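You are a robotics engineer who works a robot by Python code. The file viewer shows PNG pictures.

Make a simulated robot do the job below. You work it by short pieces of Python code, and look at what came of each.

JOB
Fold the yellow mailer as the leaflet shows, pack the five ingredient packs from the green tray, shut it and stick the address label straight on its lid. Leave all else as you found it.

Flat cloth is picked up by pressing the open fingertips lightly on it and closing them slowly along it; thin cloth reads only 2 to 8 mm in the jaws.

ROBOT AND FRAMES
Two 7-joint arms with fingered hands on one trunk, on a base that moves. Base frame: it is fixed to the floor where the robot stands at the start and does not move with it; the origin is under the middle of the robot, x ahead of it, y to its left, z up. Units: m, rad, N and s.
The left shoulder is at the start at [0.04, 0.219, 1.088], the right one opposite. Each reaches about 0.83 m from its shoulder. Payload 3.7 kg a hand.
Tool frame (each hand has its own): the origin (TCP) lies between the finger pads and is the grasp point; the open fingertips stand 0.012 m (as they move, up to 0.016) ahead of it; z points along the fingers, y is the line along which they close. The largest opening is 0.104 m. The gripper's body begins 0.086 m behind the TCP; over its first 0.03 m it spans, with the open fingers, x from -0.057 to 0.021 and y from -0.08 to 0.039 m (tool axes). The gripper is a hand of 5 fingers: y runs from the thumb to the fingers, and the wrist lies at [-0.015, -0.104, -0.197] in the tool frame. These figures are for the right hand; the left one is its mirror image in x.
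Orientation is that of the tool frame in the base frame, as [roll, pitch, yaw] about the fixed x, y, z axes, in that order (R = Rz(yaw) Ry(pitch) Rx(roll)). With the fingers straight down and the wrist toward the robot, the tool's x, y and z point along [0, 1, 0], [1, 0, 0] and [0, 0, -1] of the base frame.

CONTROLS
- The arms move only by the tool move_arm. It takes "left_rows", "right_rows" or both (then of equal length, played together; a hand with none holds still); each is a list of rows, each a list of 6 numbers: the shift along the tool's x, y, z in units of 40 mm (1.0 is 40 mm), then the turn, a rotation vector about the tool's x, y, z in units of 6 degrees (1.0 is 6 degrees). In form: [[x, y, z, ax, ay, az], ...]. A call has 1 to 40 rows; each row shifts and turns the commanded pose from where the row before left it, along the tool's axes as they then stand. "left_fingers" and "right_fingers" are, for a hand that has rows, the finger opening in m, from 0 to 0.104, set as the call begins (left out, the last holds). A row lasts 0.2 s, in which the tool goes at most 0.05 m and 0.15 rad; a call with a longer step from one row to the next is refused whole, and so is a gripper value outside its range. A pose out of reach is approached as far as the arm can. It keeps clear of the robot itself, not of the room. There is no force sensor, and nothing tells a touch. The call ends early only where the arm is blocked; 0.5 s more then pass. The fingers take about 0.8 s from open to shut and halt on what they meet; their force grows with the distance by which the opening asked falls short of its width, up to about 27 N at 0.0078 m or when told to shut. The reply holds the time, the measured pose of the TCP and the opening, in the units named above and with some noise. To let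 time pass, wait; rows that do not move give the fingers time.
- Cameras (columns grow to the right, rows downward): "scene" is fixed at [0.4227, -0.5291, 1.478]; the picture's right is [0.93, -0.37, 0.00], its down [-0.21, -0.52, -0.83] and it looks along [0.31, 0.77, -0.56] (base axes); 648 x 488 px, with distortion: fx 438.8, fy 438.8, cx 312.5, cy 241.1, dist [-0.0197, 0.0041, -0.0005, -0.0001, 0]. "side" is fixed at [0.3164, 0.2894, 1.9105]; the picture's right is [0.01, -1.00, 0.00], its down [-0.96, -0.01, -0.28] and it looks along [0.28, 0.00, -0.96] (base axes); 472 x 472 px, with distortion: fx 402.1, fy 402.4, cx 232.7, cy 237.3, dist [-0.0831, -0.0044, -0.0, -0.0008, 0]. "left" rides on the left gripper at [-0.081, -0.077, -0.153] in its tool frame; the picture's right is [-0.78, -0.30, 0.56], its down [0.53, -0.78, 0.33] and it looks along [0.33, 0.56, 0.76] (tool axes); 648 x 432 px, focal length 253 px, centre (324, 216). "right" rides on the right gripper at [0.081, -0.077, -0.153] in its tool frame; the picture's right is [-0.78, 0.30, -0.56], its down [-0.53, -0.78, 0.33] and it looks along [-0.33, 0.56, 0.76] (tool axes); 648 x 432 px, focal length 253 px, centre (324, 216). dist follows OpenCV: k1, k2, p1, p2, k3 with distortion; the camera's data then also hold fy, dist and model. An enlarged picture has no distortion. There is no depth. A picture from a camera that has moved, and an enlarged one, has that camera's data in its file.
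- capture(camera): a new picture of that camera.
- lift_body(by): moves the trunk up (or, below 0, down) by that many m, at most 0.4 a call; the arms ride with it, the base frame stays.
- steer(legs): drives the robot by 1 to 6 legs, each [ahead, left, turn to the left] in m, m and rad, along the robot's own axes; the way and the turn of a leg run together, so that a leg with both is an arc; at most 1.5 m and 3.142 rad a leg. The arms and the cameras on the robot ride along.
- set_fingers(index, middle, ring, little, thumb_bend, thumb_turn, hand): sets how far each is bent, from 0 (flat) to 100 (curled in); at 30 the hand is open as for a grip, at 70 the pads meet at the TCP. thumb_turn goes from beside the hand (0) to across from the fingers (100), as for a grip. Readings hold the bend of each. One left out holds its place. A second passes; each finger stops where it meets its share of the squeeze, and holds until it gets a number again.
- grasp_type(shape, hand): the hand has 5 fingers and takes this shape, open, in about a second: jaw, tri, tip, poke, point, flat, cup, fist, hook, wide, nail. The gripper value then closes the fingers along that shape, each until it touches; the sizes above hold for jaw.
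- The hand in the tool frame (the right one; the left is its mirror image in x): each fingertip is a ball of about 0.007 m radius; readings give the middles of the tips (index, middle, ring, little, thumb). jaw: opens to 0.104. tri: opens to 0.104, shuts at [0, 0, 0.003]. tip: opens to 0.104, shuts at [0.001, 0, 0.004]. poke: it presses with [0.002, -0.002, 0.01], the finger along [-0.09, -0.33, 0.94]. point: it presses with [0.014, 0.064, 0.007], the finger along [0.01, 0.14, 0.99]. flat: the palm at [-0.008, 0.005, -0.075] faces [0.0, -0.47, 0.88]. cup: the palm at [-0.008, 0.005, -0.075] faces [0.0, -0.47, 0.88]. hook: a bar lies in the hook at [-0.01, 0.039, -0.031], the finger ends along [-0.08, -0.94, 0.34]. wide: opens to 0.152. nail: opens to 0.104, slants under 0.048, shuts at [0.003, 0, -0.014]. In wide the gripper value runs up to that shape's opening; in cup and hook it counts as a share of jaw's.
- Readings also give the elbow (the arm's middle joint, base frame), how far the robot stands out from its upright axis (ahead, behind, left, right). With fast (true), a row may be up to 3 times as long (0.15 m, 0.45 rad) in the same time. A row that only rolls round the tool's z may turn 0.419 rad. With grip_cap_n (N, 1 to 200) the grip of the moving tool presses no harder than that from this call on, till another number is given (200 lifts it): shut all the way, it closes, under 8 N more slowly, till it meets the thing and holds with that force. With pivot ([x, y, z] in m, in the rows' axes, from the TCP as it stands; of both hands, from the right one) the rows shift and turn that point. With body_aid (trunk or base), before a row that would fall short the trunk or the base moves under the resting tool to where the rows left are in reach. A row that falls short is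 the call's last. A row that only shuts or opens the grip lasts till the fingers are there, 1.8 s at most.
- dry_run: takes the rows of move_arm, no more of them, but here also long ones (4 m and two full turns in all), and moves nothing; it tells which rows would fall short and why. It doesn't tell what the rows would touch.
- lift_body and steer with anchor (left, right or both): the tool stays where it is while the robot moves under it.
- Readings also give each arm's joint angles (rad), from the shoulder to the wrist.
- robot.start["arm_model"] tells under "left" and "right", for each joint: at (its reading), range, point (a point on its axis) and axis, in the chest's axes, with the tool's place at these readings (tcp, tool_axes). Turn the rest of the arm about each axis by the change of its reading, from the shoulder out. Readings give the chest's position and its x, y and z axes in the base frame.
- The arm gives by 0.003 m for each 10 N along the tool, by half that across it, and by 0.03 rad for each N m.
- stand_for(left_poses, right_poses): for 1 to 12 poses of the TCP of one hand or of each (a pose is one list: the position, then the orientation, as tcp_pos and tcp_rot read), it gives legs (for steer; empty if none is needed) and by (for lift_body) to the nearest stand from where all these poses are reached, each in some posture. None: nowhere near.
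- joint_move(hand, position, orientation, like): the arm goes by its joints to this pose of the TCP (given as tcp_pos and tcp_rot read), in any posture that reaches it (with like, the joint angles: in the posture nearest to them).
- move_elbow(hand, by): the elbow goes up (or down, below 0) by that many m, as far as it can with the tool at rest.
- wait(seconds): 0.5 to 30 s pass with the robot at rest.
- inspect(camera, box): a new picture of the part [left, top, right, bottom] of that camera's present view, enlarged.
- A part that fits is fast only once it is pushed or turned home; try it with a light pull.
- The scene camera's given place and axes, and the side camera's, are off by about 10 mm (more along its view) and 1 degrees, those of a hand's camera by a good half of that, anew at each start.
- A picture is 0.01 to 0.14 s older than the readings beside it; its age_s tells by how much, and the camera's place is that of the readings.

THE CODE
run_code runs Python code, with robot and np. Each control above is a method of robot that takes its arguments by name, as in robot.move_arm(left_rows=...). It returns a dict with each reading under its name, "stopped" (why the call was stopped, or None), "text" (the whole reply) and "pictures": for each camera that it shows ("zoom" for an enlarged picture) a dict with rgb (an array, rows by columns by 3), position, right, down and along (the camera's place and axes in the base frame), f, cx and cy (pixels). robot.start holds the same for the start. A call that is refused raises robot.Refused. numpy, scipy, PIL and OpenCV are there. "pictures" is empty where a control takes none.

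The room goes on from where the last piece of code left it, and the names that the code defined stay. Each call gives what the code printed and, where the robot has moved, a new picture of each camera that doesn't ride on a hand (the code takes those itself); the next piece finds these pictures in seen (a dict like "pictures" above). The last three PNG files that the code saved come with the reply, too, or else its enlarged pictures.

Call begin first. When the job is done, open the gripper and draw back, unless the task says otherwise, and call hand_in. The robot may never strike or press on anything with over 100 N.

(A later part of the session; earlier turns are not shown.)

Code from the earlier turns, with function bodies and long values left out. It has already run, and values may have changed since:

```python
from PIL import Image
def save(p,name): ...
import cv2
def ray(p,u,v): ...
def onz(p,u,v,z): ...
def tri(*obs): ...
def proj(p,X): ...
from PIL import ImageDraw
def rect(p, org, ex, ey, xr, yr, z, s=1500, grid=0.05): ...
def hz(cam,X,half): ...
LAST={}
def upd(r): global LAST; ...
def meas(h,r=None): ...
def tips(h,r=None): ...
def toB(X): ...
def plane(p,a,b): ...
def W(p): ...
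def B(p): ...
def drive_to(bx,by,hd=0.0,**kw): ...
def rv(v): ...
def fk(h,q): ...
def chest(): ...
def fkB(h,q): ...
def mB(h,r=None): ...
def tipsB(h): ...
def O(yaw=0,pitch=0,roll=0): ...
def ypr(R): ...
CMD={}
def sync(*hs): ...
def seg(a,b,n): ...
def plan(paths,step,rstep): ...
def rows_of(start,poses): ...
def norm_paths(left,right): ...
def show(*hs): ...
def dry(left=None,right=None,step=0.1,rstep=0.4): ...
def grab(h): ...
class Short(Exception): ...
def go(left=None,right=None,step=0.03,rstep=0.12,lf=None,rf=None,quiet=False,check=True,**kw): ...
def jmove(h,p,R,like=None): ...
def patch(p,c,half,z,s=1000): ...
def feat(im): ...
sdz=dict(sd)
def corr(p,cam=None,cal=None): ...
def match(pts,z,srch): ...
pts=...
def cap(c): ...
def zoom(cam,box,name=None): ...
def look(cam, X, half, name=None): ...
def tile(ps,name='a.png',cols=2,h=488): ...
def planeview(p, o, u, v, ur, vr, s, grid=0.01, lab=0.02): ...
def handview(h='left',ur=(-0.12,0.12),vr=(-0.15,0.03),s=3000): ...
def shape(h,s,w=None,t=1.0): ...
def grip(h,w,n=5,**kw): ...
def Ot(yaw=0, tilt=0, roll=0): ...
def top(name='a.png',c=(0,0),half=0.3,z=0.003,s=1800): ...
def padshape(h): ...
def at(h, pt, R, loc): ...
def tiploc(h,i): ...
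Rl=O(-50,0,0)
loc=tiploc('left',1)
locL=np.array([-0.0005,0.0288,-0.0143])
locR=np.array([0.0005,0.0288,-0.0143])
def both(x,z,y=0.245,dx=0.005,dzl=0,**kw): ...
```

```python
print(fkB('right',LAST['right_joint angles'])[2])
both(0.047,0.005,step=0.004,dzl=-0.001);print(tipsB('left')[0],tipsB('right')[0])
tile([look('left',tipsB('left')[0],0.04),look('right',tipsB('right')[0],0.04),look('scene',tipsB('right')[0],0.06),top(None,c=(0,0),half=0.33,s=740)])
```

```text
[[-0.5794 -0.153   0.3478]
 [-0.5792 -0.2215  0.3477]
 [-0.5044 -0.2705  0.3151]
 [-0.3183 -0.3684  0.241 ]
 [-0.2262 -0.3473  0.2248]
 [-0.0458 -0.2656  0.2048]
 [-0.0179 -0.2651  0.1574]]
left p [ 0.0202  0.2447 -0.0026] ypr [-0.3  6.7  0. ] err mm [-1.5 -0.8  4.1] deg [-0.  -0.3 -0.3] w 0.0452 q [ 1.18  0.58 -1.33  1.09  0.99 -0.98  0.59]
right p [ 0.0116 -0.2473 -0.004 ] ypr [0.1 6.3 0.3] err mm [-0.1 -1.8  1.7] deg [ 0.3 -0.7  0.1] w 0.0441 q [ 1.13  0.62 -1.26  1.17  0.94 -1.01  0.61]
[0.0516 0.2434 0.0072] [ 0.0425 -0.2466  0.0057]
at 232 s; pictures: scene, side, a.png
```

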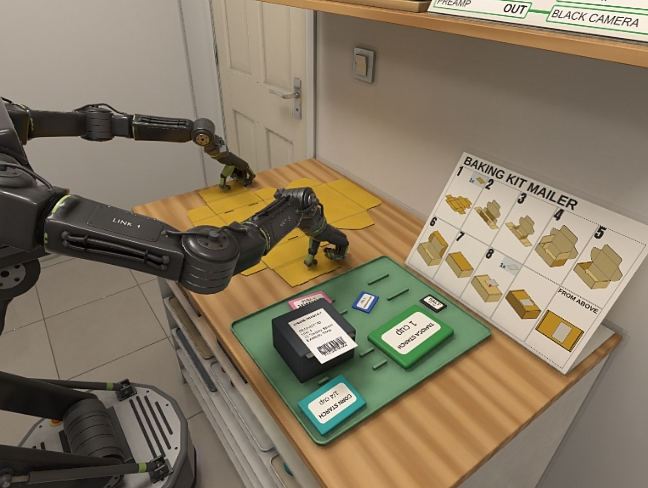

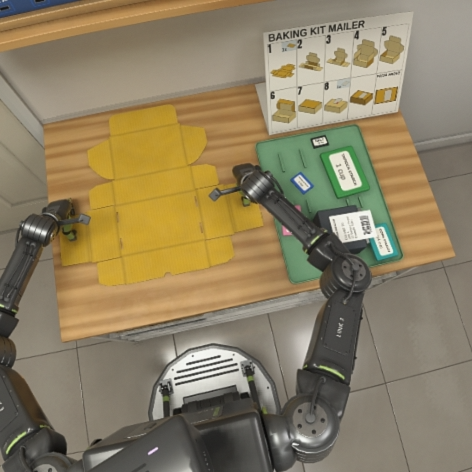

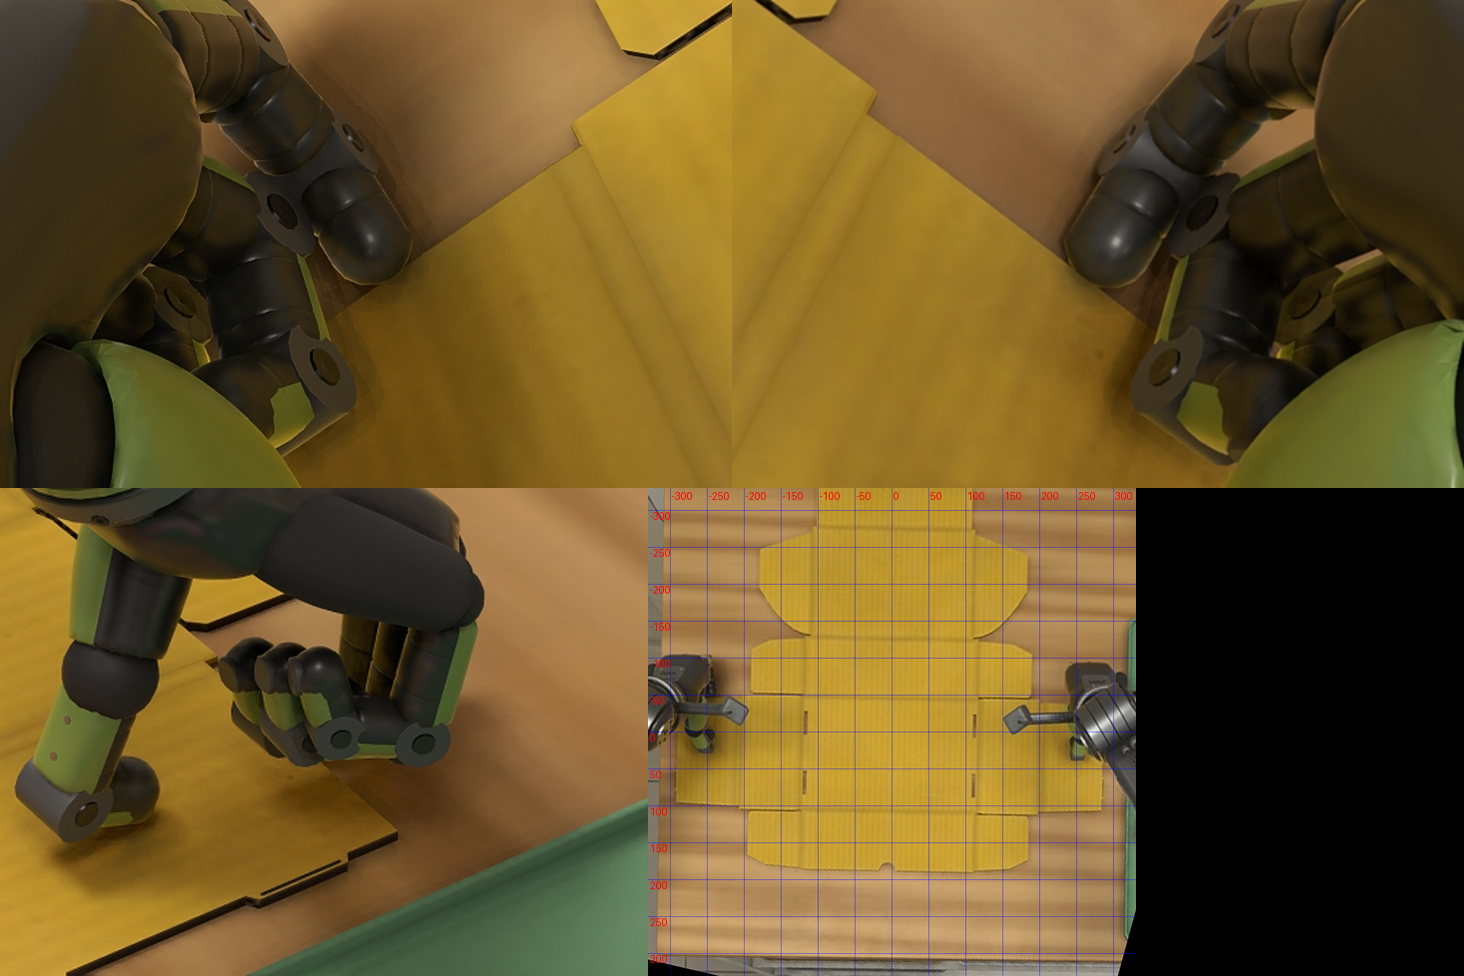

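```python
both(-0.045,0.005,step=0.006,dzl=-0.001,dx=-0.0015);print(tipsB('left')[0],tipsB('right')[0])
print(fkB('right',LAST['right_joint angles'])[2][3:6])
both(-0.035,0.03,quiet=True,dx=-0.0015)
both(-0.035,0.10,quiet=True,dx=-0.0015)
top(c=(-0.03,0),half=0.33,s=1500);
```

```text
left p [-0.0786  0.2458 -0.0025] ypr [-0.2  6.6 -0. ] err mm [-1.8  0.3  4.2] deg [-0.  -0.4 -0.2] w 0.0451 q [ 1.07  0.85 -1.32  1.63  0.83 -1.08  0.87]
right p [-0.0744 -0.2471 -0.0036] ypr [0.2 6.5 0.2] err mm [-0.6 -1.6  2.1] deg [ 0.2 -0.5  0.2] w 0.0436 q [ 1.02  0.85 -1.25  1.62  0.83 -1.1   0.84]
[-0.0472  0.2446  0.0074] [-0.0434 -0.2462  0.006 ]
[[-0.3846 -0.4462  0.2386]
 [-0.3031 -0.3983  0.2232]
 [-0.1552 -0.2662  0.2054]]
at 237 s; pictures: scene, side, a.png
```

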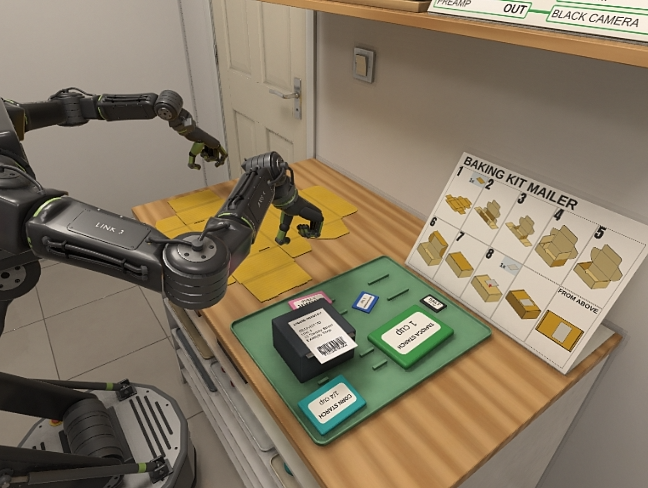

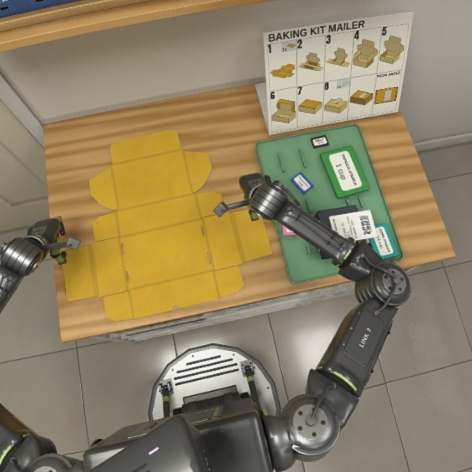

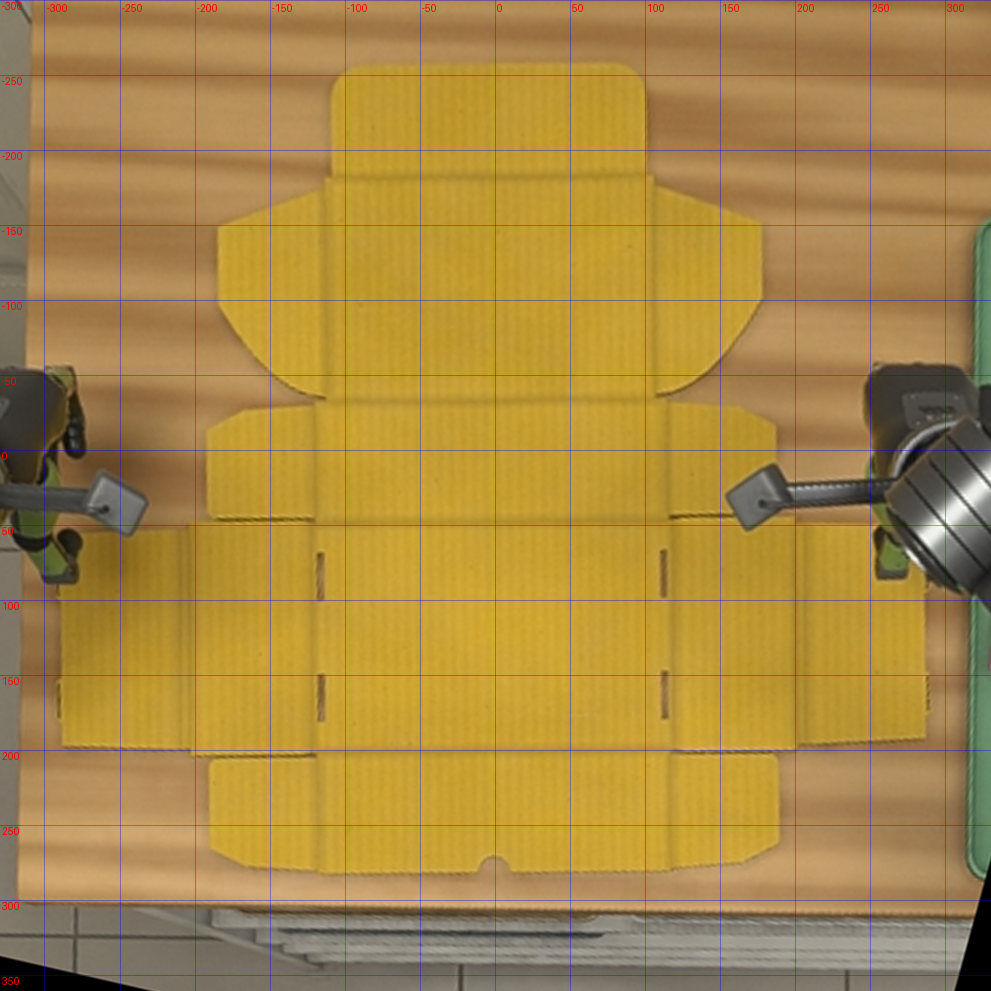

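```python
ST=dict(x=-0.123,y=0.0015,yaw=0.5,F=0,Bk=0,eFL=0,eFR=0,eBL=0,eBR=0,lid=0,wL=0,wR=0,tuck=0,sL=0,sR=0,tL=0,tR=0,iL=0,iR=0)
def T(p=(0,0,0),R=np.eye(3)):
    M=np.eye(4);M[:3,:3]=R;M[:3,3]=p;return M
def hinge(par,o,dirdeg,ang):
    # child frame: u (x) away from the hinge, v (y) along it, n (z) inner face normal
    return par@T([o[0],o[1],0],rv([0,0,np.radians(dirdeg)])@rv([0,-np.radians(ang),0]))
def rectp(L,w,w2=None): w2=w2 or w; return [(0,-w),(L,-w2),(L,w2),(0,w)]
def panels(s):
    b=T([s['x'],s['y'],0.0015],rv([0,0,np.radians(s['yaw'])])); P={}
    P['base']=(b,[(-.076,-.12),(.076,-.12),(.076,.12),(-.076,.12)])
    f=hinge(b,(-.076,0),180,s['F']);P['F']=(f,rectp(.081,.118))
    k=hinge(b,(.076,0),0,s['Bk']);P['Bk']=(k,rectp(.081,.118))
    l=hinge(k,(.081,0),0,s['lid']);P['lid']=(l,rectp(.149,.11))
    P['tuck']=(hinge(l,(.149,0),0,s['tuck']),[(0,-.105),(.062,-.105),(.075,-.09),(.075,.09),(.062,.105),(0,.105)])
    for sd_,g in(('L',1),('R',-1)):
        ear=lambda g:[(0,-g*.003),(.072,-g*.003),(.072,-g*.063),(.048,-g*.075),(0,-g*.078)]
        P['eF'+sd_]=(hinge(f,(0,-g*.118),-g*90,s['eF'+sd_]),ear(-g))
        P['eB'+sd_]=(hinge(k,(0,g*.118),g*90,s['eB'+sd_]),ear(g))
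        P['w'+sd_]=(hinge(l,(0,g*.11),g*90,s['w'+sd_]),[(0,-g*.002),(.015,-g*.005),(.03,-g*.015),(.05,-g*.036),(.072,-g*.066),(.072,-g*.118),(0,-g*.143)])
        w=hinge(b,(0,g*.121),g*90,s['s'+sd_]);P['s'+sd_]=(w,rectp(.081,.077))
        t=hinge(w,(.081,0),0,s['t'+sd_]);P['t'+sd_]=(t,rectp(.007,.074))
        P['i'+sd_]=(hinge(t,(.007,0),0,s['i'+sd_]),rectp(.079,.073,.070))
    return P
def ppt(name,u,v,n=0,s=None):
    return (panels(s or ST)[name][0]@[u,v,n,1])[:3]
def overlay(p,s=None,only=None,col=(255,0,255,200)):
    im=Image.fromarray(p['rgb']);d=ImageDraw.Draw(im,'RGBA')
    for k,(M,poly) in panels(s or ST).items():
        if only and k not in only: continue
        X=np.array([(M@[u,v,0,1])[:3] for u,v in poly+poly[:1]])
        if ((W(X)-p['position'])@p['along']).min()<0.02: continue
        d.line([tuple(x) for x in proj(p,W(X))],fill=col,width=1)
    return np.array(im)
def M_(x,y,z=0): 
    return np.array([ST['x'],ST['y'],0])+rv([0,0,np.radians(ST['yaw'])])@np.array([x,y,z])
go(right=([-0.2,-0.2,0.12],O(20,0)),quiet=True)
padshape('left'); locP=tiploc('left',1); Rl=O(-70,0,0)
go(left=at('left',M_(0.045,0.03,0.04),Rl,locP))
go(left=at('left',M_(0.045,0.03,0.003),Rl,locP),step=0.01); print(tipsB('left'))
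thR=np.array([0.0005,-0.030,-0.0148]); Rr=O(15,-7)
go(right=at('right',M_(-0.170,-0.055,0.03),Rr,thR))
for z in [0.012,0.008,0.006]:
    go(right=at('right',M_(-0.170,-0.055,z),Rr,thR),quiet=True); print(z,tipsB('right')[4],mB('right')[0]-CMD['right'][0])
tile([overlay(look('side',M_(0,0),0.3)),look('right',tipsB('right')[4],0.04),look('scene',tipsB('right')[4],0.06),cap('left')])
```

```text
[[-0.0071, 0.0645, -0.0014], [0.0109, 0.0611, -0.003], [0.028, 0.0461, -0.0072], [0.0422, 0.0387, -0.021], [-0.0383, 0.0426, -0.05]]
left p [-0.1131  0.0837  0.0382] ypr [-70.2   0.1   0.1] err mm [-3.7 -1.9  1.2] deg [ 0.1 -0.1 -0.2] w 0.0488 q [ 1.14  0.65 -1.3   1.56  1.49 -0.97 -0.45]
left p [-0.1131  0.0847  0.0026] ypr [-70.1  -0.5   0.1] err mm [-3.7 -0.9  2.6] deg [-0.4 -0.2 -0.1] w 0.0494 q [ 1.08  0.63 -1.31  1.5   1.48 -0.91 -0.5 ]
[[-0.0952  0.012   0.0095]
 [-0.0721  0.0048  0.0094]
 [-0.0609  0.023   0.0098]
 [-0.0458  0.0397  0.0292]
 [-0.1357  0.0324  0.0525]]
right p [-0.2634 -0.0506  0.0204] ypr [15.  -7.1  0.5] err mm [-1.5 -3.3  1.4] deg [ 0.5 -0.   0. ] w 0.0429 q [ 0.84  0.63 -1.47  2.35  0.16 -1.54  1.33]
0.012 [-0.2926 -0.0561  0.0117] [-0.0001 -0.0016  0.0005]
0.008 [-0.2943 -0.0567  0.0077] [-0.0018 -0.0022  0.0005]
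0.006 [-0.2942 -0.0576  0.0089] [-0.0013 -0.0025  0.0032]
at 251 s; pictures: scene, side, a.png
```

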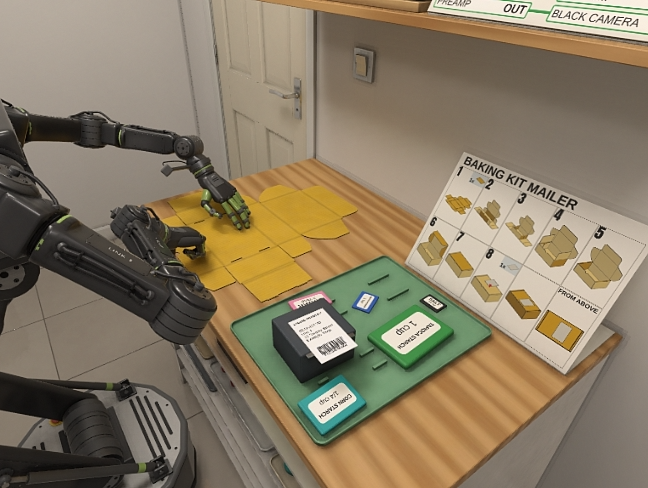

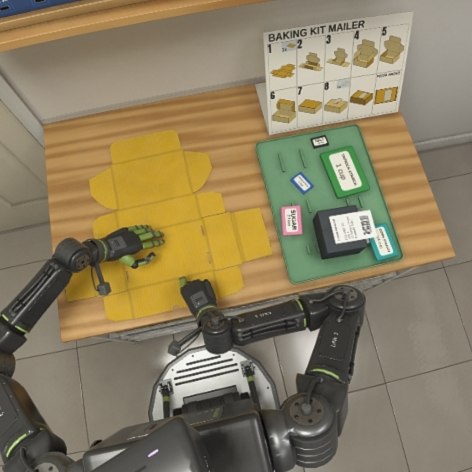

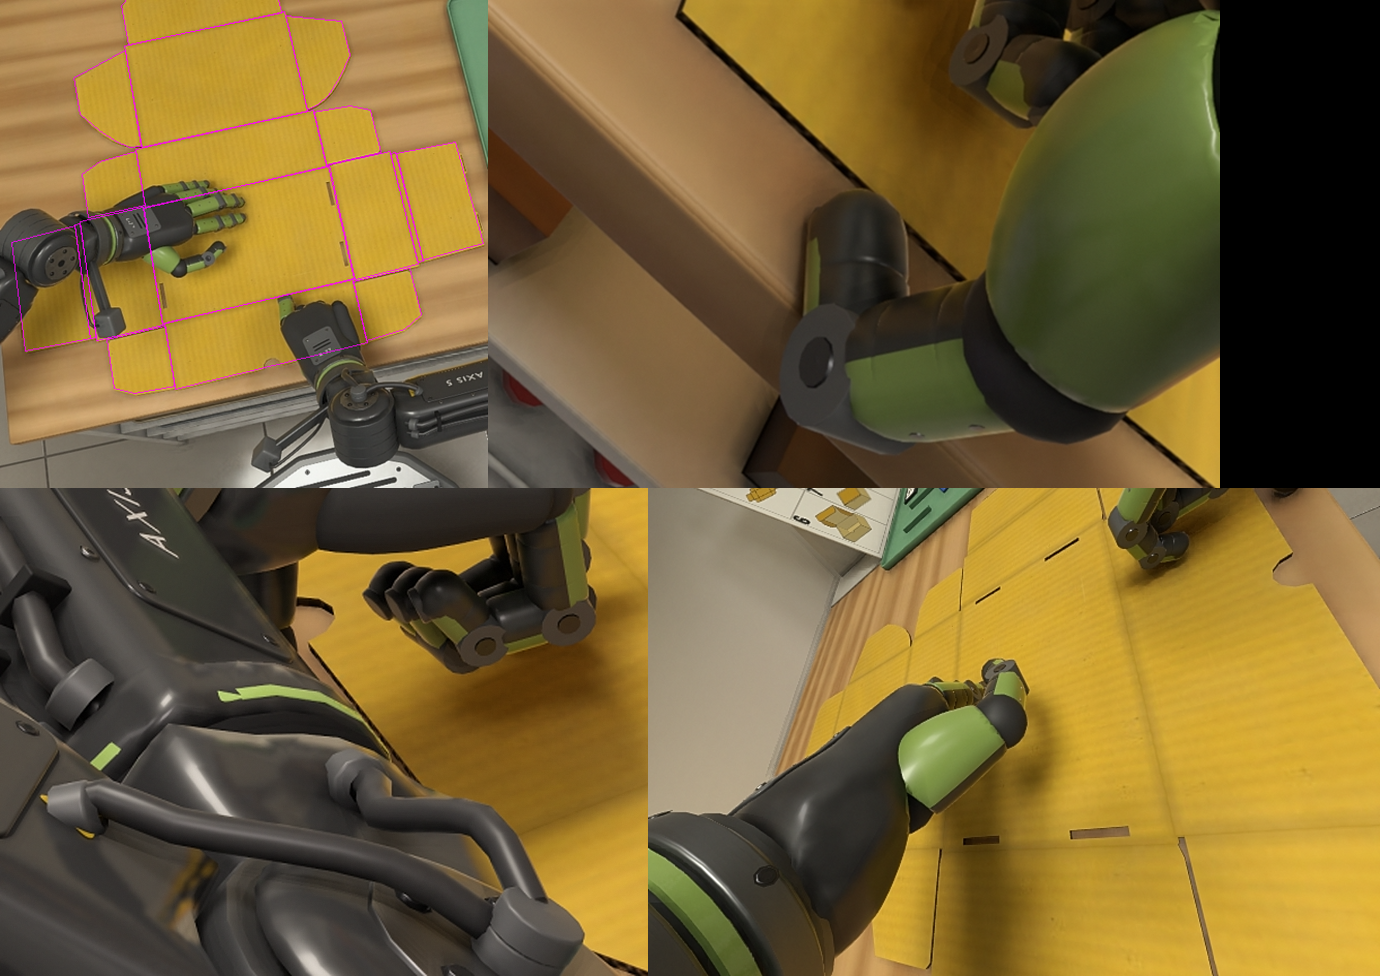

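```python
go(right=at('right',M_(-0.162,-0.055,0.006),Rr,thR),step=0.002); print(tipsB('right')[4]); a=look('right',tipsB('right')[4],0.03)
go(right=at('right',M_(-0.156,-0.055,0.006),Rr,thR),step=0.002); print(tipsB('right')[4]); b=look('right',tipsB('right')[4],0.03)
print(fkB('right',LAST['right_joint angles'])[2][3:6])
tile([a,b,overlay(look('side',M_(0,0),0.3)),overlay(cap('left'))])
```

```text
right p [-0.2568 -0.0487 -0.0027] ypr [15.1 -7.   0.2] err mm [-2.9 -1.5  2.3] deg [0.2 0.  0.1] w 0.0444 q [ 0.8   0.64 -1.48  2.28  0.12 -1.47  1.32]
[-0.2888 -0.0552  0.0077]
right p [-0.2508 -0.0487 -0.0025] ypr [15.1 -7.   0.1] err mm [-2.9 -1.5  2.5] deg [0.1 0.1 0.1] w 0.0444 q [ 0.81  0.63 -1.47  2.26  0.13 -1.46  1.31]
[-0.2812 -0.0575  0.009 ]
[[-0.3847 -0.3921  0.165 ]
 [-0.3689 -0.2976  0.1614]
 [-0.3679 -0.0995  0.181 ]]
at 253 s; pictures: scene, side, a.png
```

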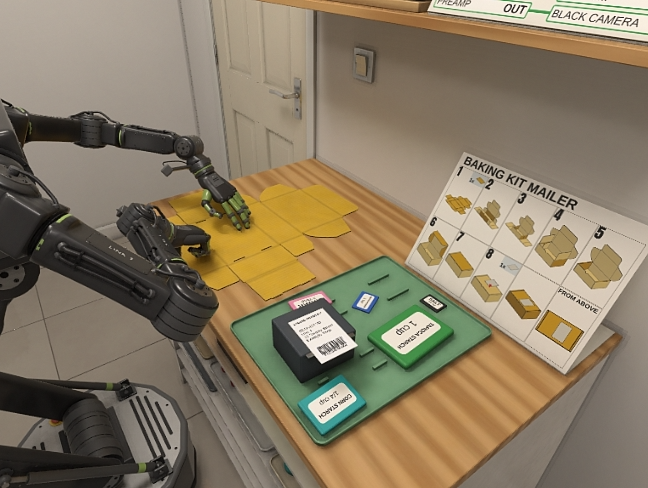

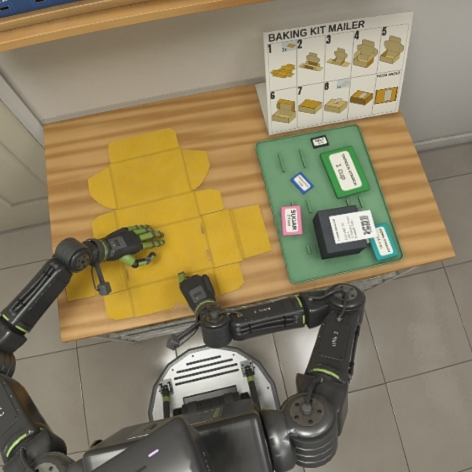

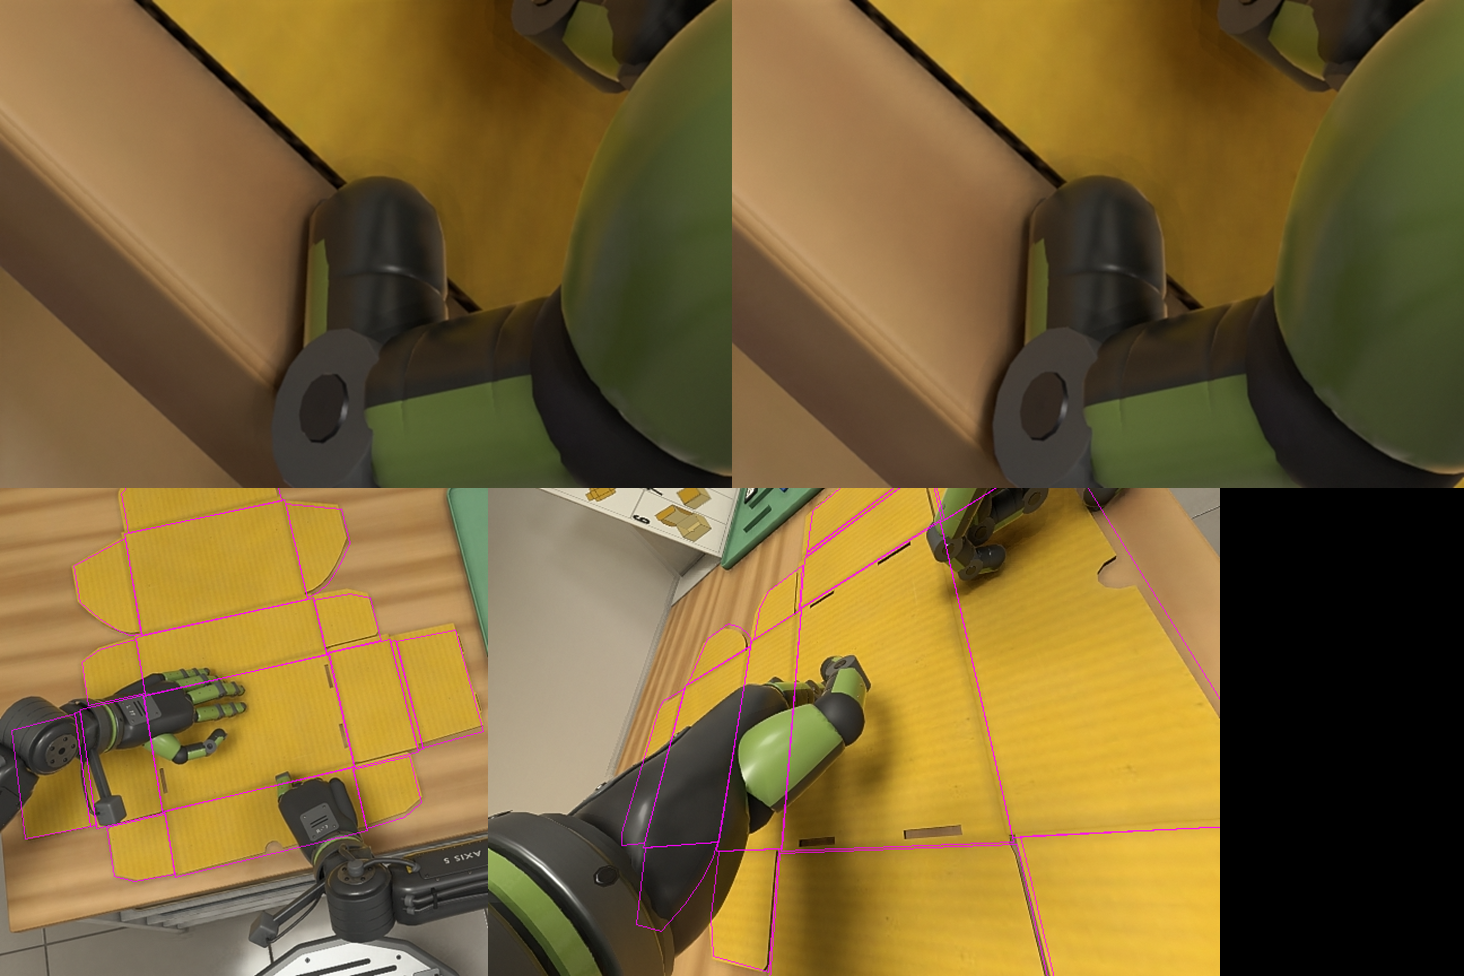

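```python
go(right=[at('right',M_(-0.154,-0.055,0.012),Rr,thR),at('right',M_(-0.151,-0.055,0.02),Rr,thR)],step=0.002); print(tipsB('right')[4]); b=look('right',tipsB('right')[4],0.03)
tile([b,overlay(look('side',M_(0,0),0.3)),overlay(cap('left')),overlay(look('scene',M_(-0.1,-0.1),0.1))])
```

```text
right p [-0.2451 -0.0498  0.0102] ypr [15.1 -7.3  0.3] err mm [-2.2 -2.7  1.2] deg [ 0.3 -0.2  0.1] w 0.044 q [ 0.83  0.63 -1.45  2.28  0.17 -1.47  1.3 ]
[-0.2761 -0.0571  0.0215]
at 255 s; pictures: scene, side, a.png
```

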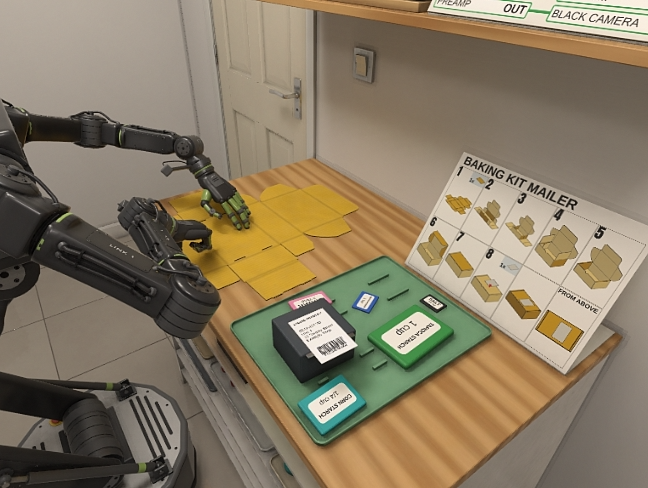

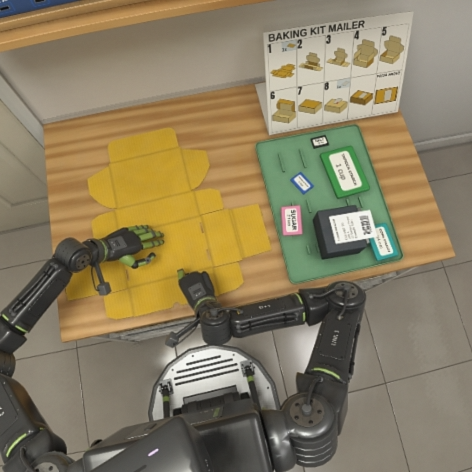

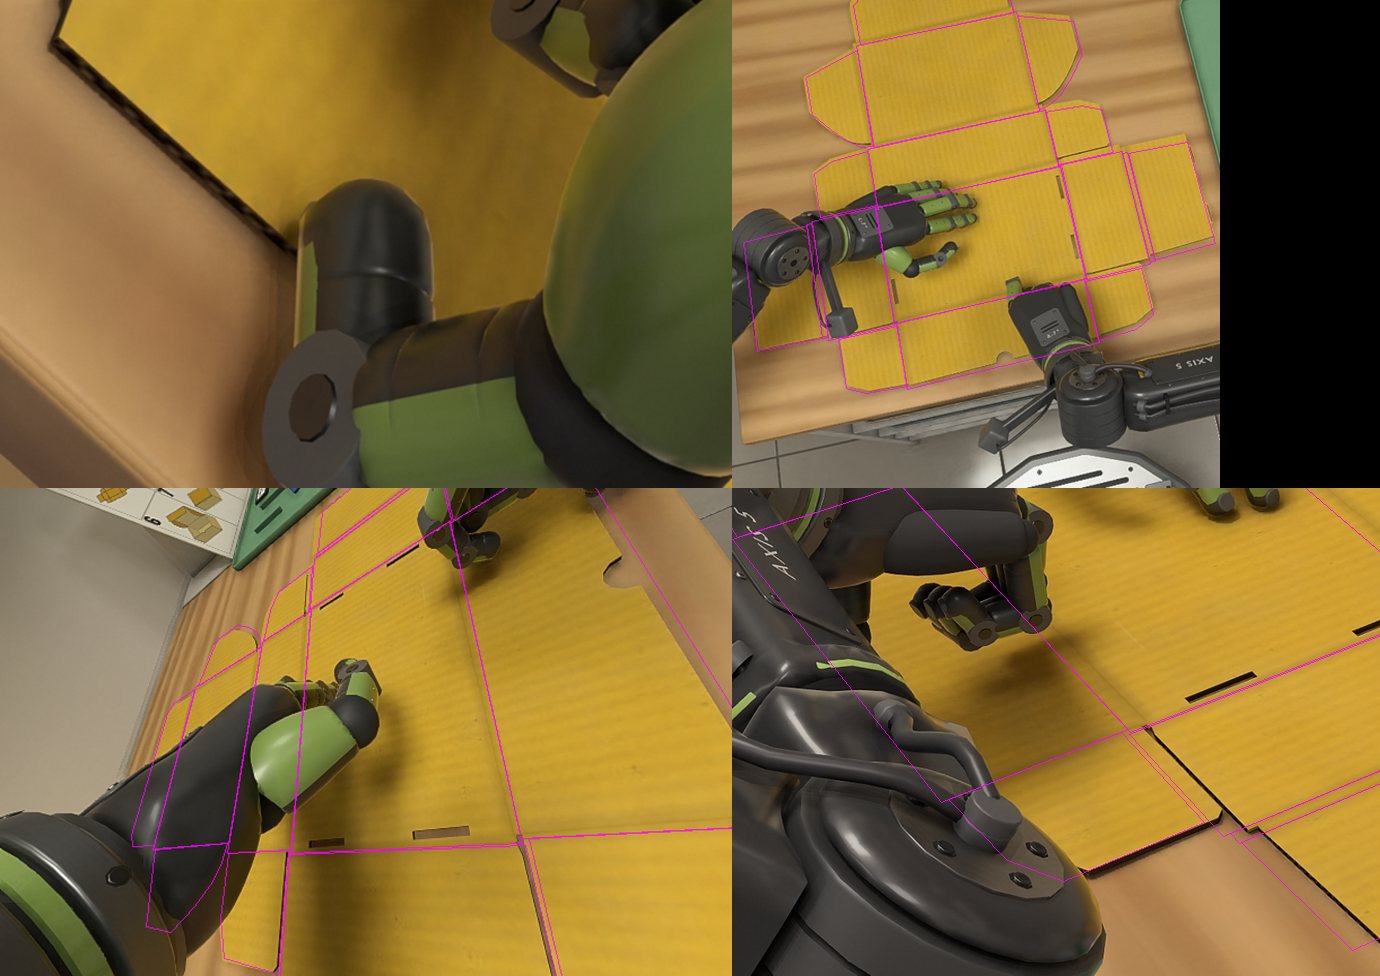

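```python
def up(h,dz,**kw):
    p,R=CMD[h]; return go(**{h:(p+[0,0,dz],R)},quiet=True,**kw)
def rel(h,d,**kw):
    p,R=CMD[h]; return go(**{h:(p+np.array(d),R)},**kw)
up('right',0.05); up('left',0.06)
sync()
go(left=([-0.08,0.245,0.08],O(0,7)),right=([-0.08,-0.245,0.08],O(0,7)),quiet=True)
shape('left','nail',0.045,t=1)
def fitflat():
    # planar pose of the base from slots and outline, by matching with the first top view
    global ST
    p=look('side',M_(0,0),0.3)
    A=[];Bv=[]
    for c in pts-np.array([0.006,0.0146]):
        if abs(c[0])>0.09 or abs(c[1])>0.13: continue
        ref=corr(sdz); Tm,_=patch(ref,c,0.02,0.003); c2=M_(c[0],c[1])[:2]; I,ok=patch(p,c2,0.04,0.003)
        m=cv2.matchTemplate(feat(I),feat(Tm),cv2.TM_CCOEFF_NORMED);_,mx,_,(j,i)=cv2.minMaxLoc(m);n=m.shape[0]//2
        if mx>0.75: A.append(c);Bv.append([c2[0]-(i-n)/1000,c2[1]-(j-n)/1000])
    A=np.array(A);Bv=np.array(Bv);a=A-A.mean(0);b=Bv-Bv.mean(0)
    ang=np.arctan2((a[:,0]*b[:,1]-a[:,1]*b[:,0]).sum(),(a*b).sum());t=Bv.mean(0)-rv([0,0,ang])[:2,:2]@A.mean(0)
    ST.update(x=t[0]+0.0003,y=t[1]+0.0015,yaw=np.degrees(ang)+0.5);print(len(A),ST['x'],ST['y'],ST['yaw']); return p
p=fitflat()
tile([overlay(p)],h=900)
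```

```text
8 -0.11670095603694258 0.002750262761160788 1.435870459927299
at 265 s; pictures: scene, side, a.png
```

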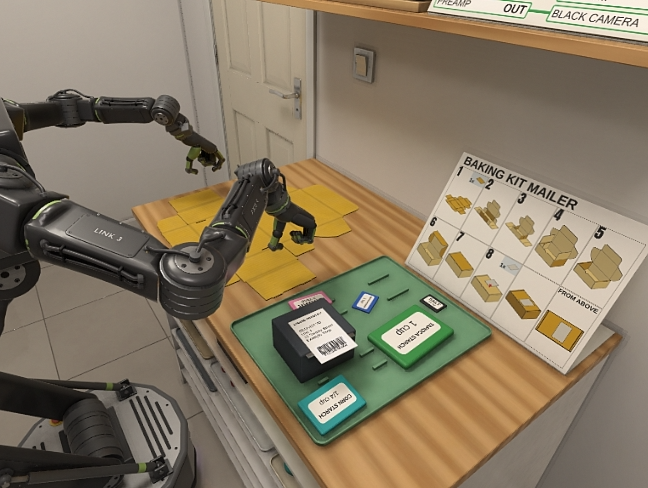

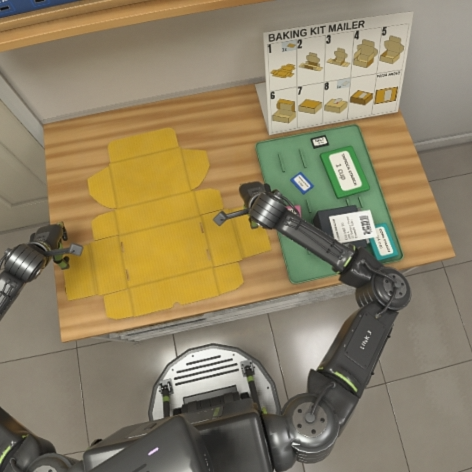

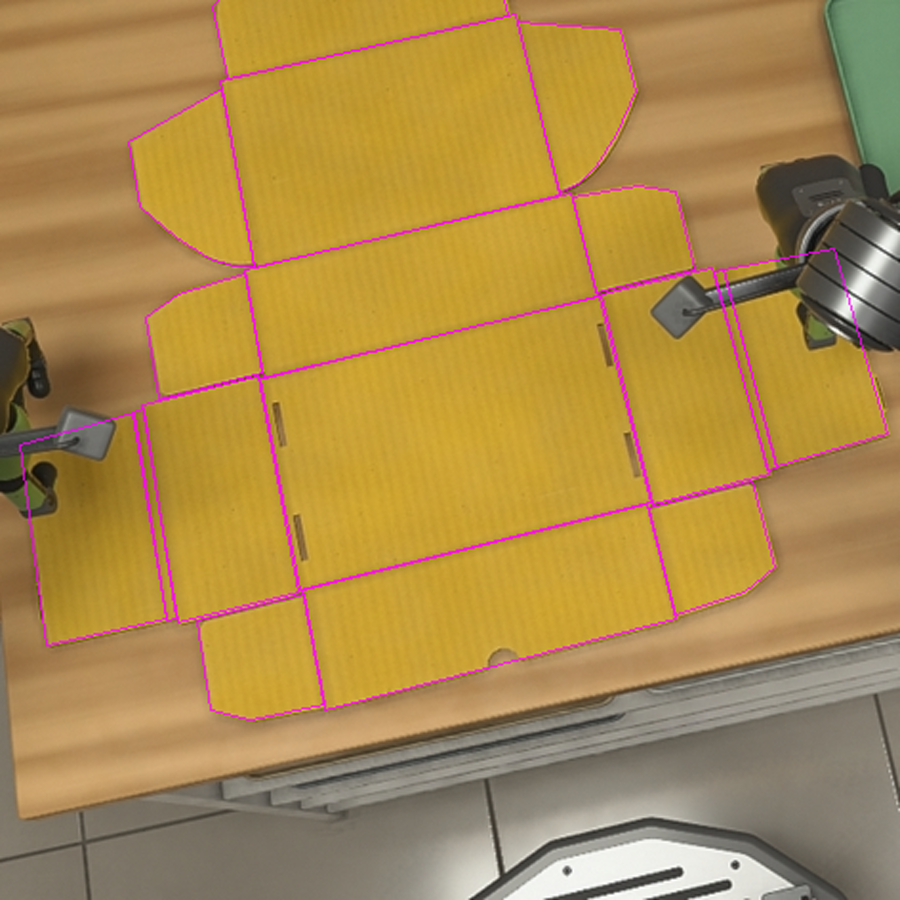

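```python
both(-0.028,0.03,dx=-0.005,quiet=True)
both(-0.028,0.005,dx=-0.005,dzl=-0.001,step=0.01,quiet=True)
both(-0.10,0.005,step=0.006,dzl=-0.001,dx=0.001);print(tipsB('left')[0],tipsB('right')[0])
print(fkB('right',LAST['right_joint angles'])[2][3:6])
both(-0.09,0.03,quiet=True,dx=0)
both(-0.09,0.12,quiet=True,dx=0)
ST.update(x=-0.178,yaw=0)
drive_to(-0.68,0.0); sync()
p=fitflat()
tile([overlay(p)],h=900)
```

```text
left p [-0.1248  0.2441 -0.004 ] ypr [-0.1  6.2 -0.3] err mm [ 4.5 -1.4  2.7] deg [-0.3 -0.8 -0. ] w 0.0435 q [ 1.04  0.96 -1.35  1.83  0.77 -1.1   1.  ]
right p [-0.1316 -0.2451 -0.004 ] ypr [0.  6.5 0.1] err mm [-0.2  0.4  1.7] deg [ 0.1 -0.5  0. ] w 0.0451 q [ 0.92  0.96 -1.21  1.86  0.75 -1.16  0.96]
[-0.095   0.2436  0.007 ] [-0.0998 -0.2445  0.0064]
[[-0.4183 -0.47    0.2341]
 [-0.3433 -0.4121  0.2195]
 [-0.2128 -0.2625  0.205 ]]
robot at [-0.6847  0.0063] -0.05393383806349344
8 -0.17557197738259253 0.006249351339730945 -0.8879037514680208
at 274 s; pictures: scene, side, a.png
```

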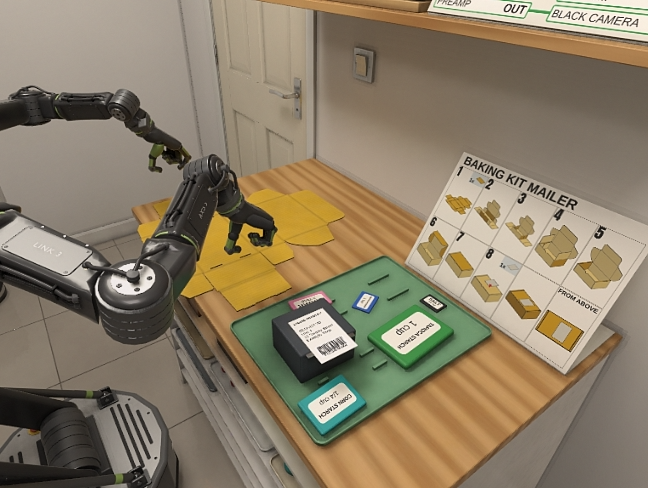

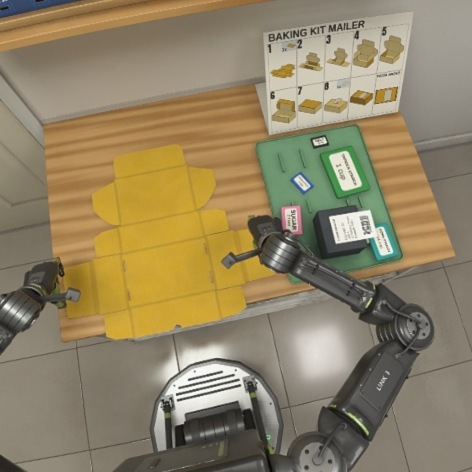

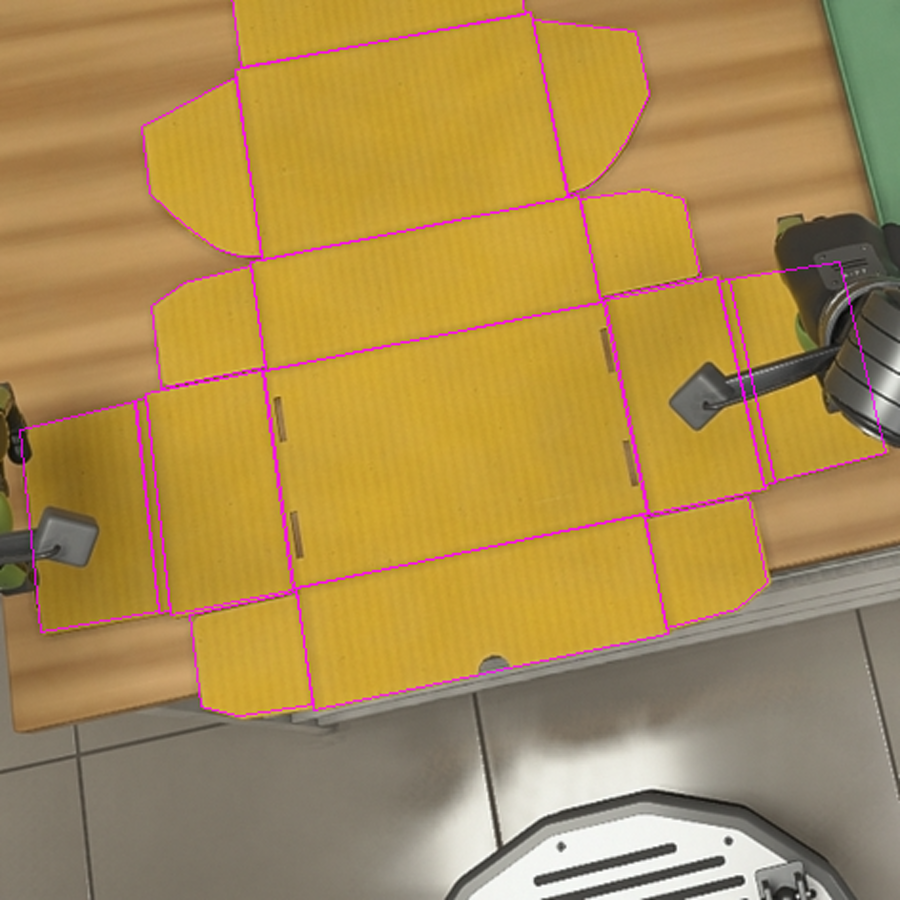

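```python
drive_to(-0.73,0.0); sync()
shape('left','poke',t=1.5); pkL=np.array([-0.002,0.001,0.003]); pkR=np.array([0.002,0.001,0.003])
Rl=O(-70,-15)
go(left=at('left',M_(0.04,0.02,0.04),Rl,pkL))
go(left=at('left',M_(0.04,0.02,0.004),Rl,pkL),step=0.01); print(tipsB('left')[0])
Rr=O(25,-32)
go(right=[at('right',M_(-0.19,-0.04,0.08),Rr,thR),at('right',M_(-0.185,-0.04,-0.012),Rr,thR)])
print(tipsB('right'))
tile([look('right',tipsB('right')[4],0.06),overlay(look('side',M_(0,0),0.3)),overlay(cap('left')),overlay(look('scene',M_(-0.1,-0.1),0.1))])
```

```text
robot at [-0.728  -0.0025] 0.23254505950191842
left p [-0.1327  0.0284  0.0431] ypr [-70.2 -15.4   0.1] err mm [1.3 0.5 0.5] deg [-0.3 -0.2 -0.2] w 0.0 q [ 1.1   0.42 -1.17  1.13  1.75 -0.85 -0.86]
left p [-0.1328  0.0257  0.012 ] ypr [-70.2 -15.6   0.1] err mm [ 1.2 -2.3  5.4] deg [-0.6 -0.3 -0.2] w 0.0 q [ 1.04  0.39 -1.15  1.06  1.75 -0.83 -0.95]
[-0.1338  0.0241  0.0089]
right p [-0.3302 -0.0171 -0.0091] ypr [ 24.9 -31.9  -0. ] err mm [ 0.6  0.1 -0.4] deg [-0.   0.1 -0.1] w 0.0446 q [ 0.56  0.67 -1.47  2.14 -0.54 -1.04  1.39]
[[-0.3146 -0.0093  0.0175]
 [-0.3518 -0.037   0.0285]
 [-0.3519 -0.055   0.0346]
 [-0.3509 -0.0677  0.0394]
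 [-0.3611 -0.0303 -0.0121]]
at 286 s; pictures: scene, side, a.png
```

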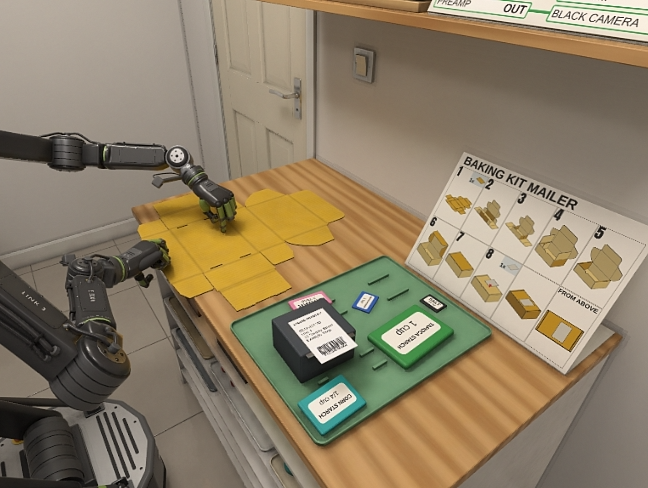

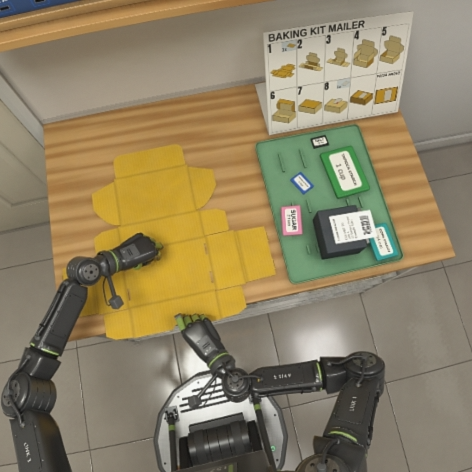

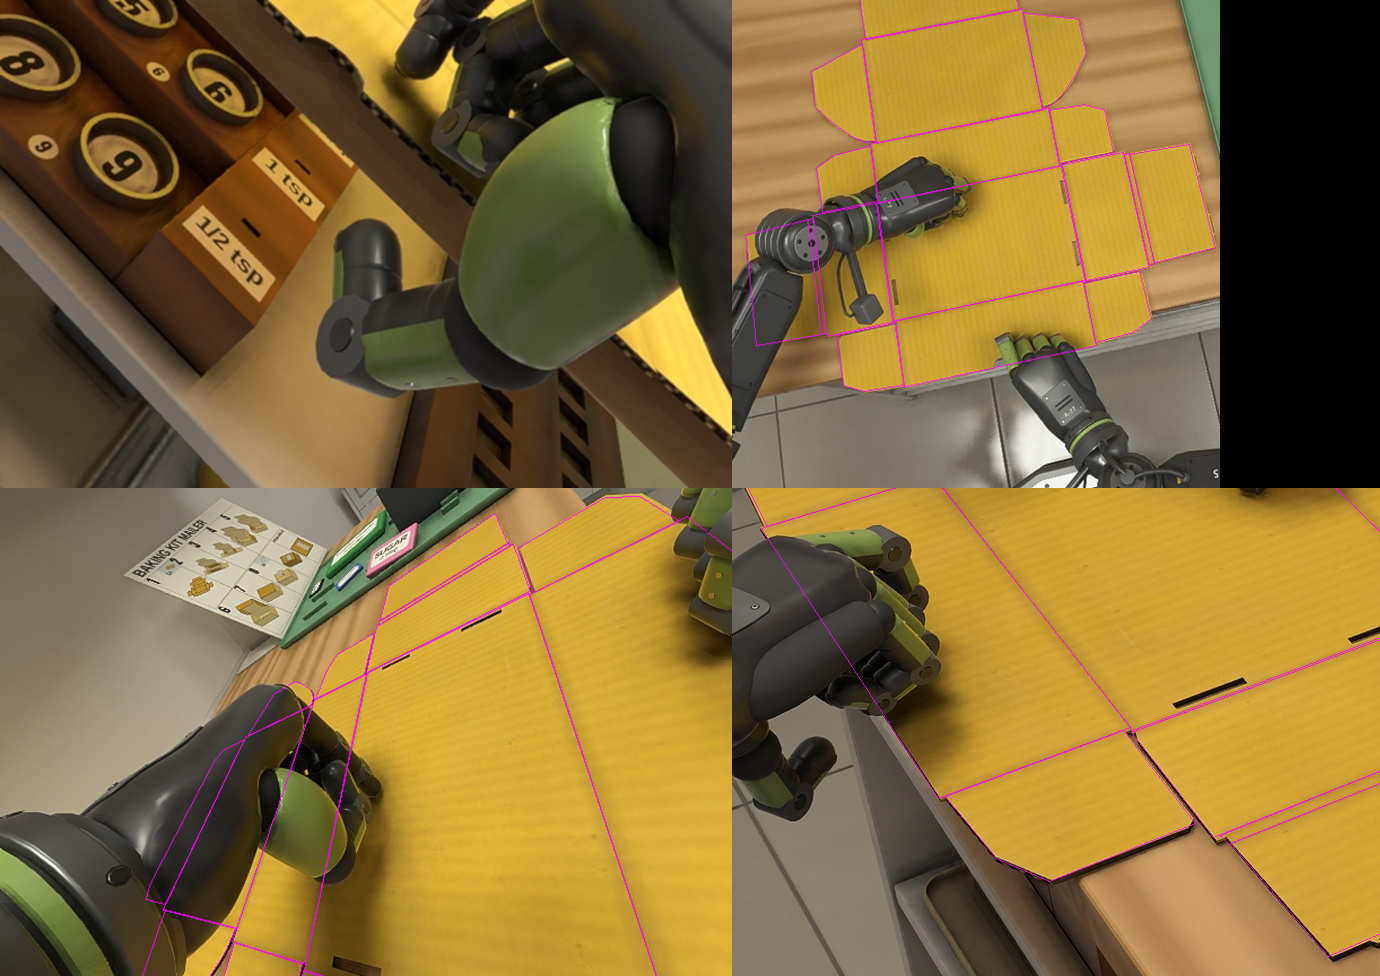

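```python
def S_(**k): s=dict(ST); s.update(k); return s
KEY2P={'F':['F'],'Bk':['Bk'],'lid':['lid'],'tuck':['tuck']}
def grad(p):
    if 'g' not in p:
        im=cv2.GaussianBlur(p['rgb'].astype(np.float32),(0,0),1.2)
        p['g']=(cv2.Sobel(im,cv2.CV_32F,1,0)/8,cv2.Sobel(im,cv2.CV_32F,0,1)/8)
        hsv=cv2.cvtColor(p['rgb'],cv2.COLOR_RGB2HSV); y=((hsv[...,0]>=18)&(hsv[...,0]<=28)&(hsv[...,1]>150)).astype(np.uint8)
        p['ym']=cv2.dilate(y,np.ones((7,7),np.uint8)).astype(np.float32)
    return p['g']
def escore(ps,s,names):
    P=panels(s);tot=0
    for p in ps:
        gx,gy=grad(p)
        for nm in names:
            M,poly=P[nm]; V=np.array([(M@[u,v,0,1])[:3] for u,v in poly])
            for a,b in zip(V[:-1],V[1:]):
                n=max(2,int(np.linalg.norm(b-a)/0.004)); X=W(a+(b-a)*np.linspace(0.05,0.95,n)[:,None])
                if ((X-p['position'])@p['along']).min()<0.02: continue
                uv=proj(p,X).astype(np.float32); t=uv[-1]-uv[0]; t/=np.linalg.norm(t)+1e-9
                r=lambda im:cv2.remap(im,uv[None,:,0],uv[None,:,1],cv2.INTER_LINEAR)[0]
                g=np.linalg.norm(r(gx)*t[1]-r(gy)*t[0],axis=1); gt=np.linalg.norm(r(gx)*t[0]+r(gy)*t[1],axis=1)
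                tot+=(np.clip(g-gt,0,6)*r(p['ym'])).sum()
    return tot
def fit1(ps,key,lo=-5,hi=150,names=None,stp=1.0,pr=True):
    A=np.arange(lo,hi,stp); sc_=[escore(ps,S_(**{key:a}),names or [key]) for a in A]
    ST[key]=float(A[int(np.argmax(sc_))]); 
    if pr: print(key,ST[key],'score',round(max(sc_)),'median',round(np.median(sc_)))
    return ST[key]
def views3(c=(0,0,0.04),half=0.2,hands=('left','right')):
    return [look('side',M_(*c),half*1.2),look('scene',M_(*c),half*0.8)]+[cap(h) for h in hands]
def arcF(a,u=0.069,n=-0.0085,y=-0.04): return ppt('F',u,-y,n,S_(F=a))
go(right=at('right',M_(-0.147,-0.04,-0.012),Rr,thR),step=0.01,quiet=True)
go(right=[at('right',arcF(a),Rr,thR) for a in range(0,51,5)],step=0.01)
v1=views3((-0.08,0,0.03),0.15,('left',)); fit1(v1,'F',0,90,['F','eFL','eFR']); i1=[overlay(p) for p in v1]
go(right=[at('right',arcF(a),Rr,thR) for a in range(50,4,-5)]+[at('right',M_(-0.19,-0.04,0.0),Rr,thR)],step=0.01)
v2=views3((-0.08,0,0.03),0.15,('left',)); fit1(v2,'F',-5,90,['F','eFL','eFR']); i2=[overlay(p) for p in v2]
tile(i1+i2,cols=3)
```

```text
right p [-0.2747 -0.0179  0.0511] ypr [ 24.9 -31.9   0.1] err mm [-2.   0.2 -1.1] deg [ 0.1  0.1 -0.1] w 0.0447 q [ 0.77  0.67 -1.4   2.16 -0.25 -1.05  1.3 ]
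F 85.0 score 661 median 149
right p [-0.3357 -0.0168  0.0024] ypr [ 24.9 -31.8   0.1] err mm [ 0.1  0.4 -0.9] deg [-0.   0.2 -0.1] w 0.0446 q [ 0.56  0.67 -1.47  2.19 -0.52 -1.08  1.36]
F 4.0 score 1124 median 529
at 293 s; pictures: scene, side, a.png
```

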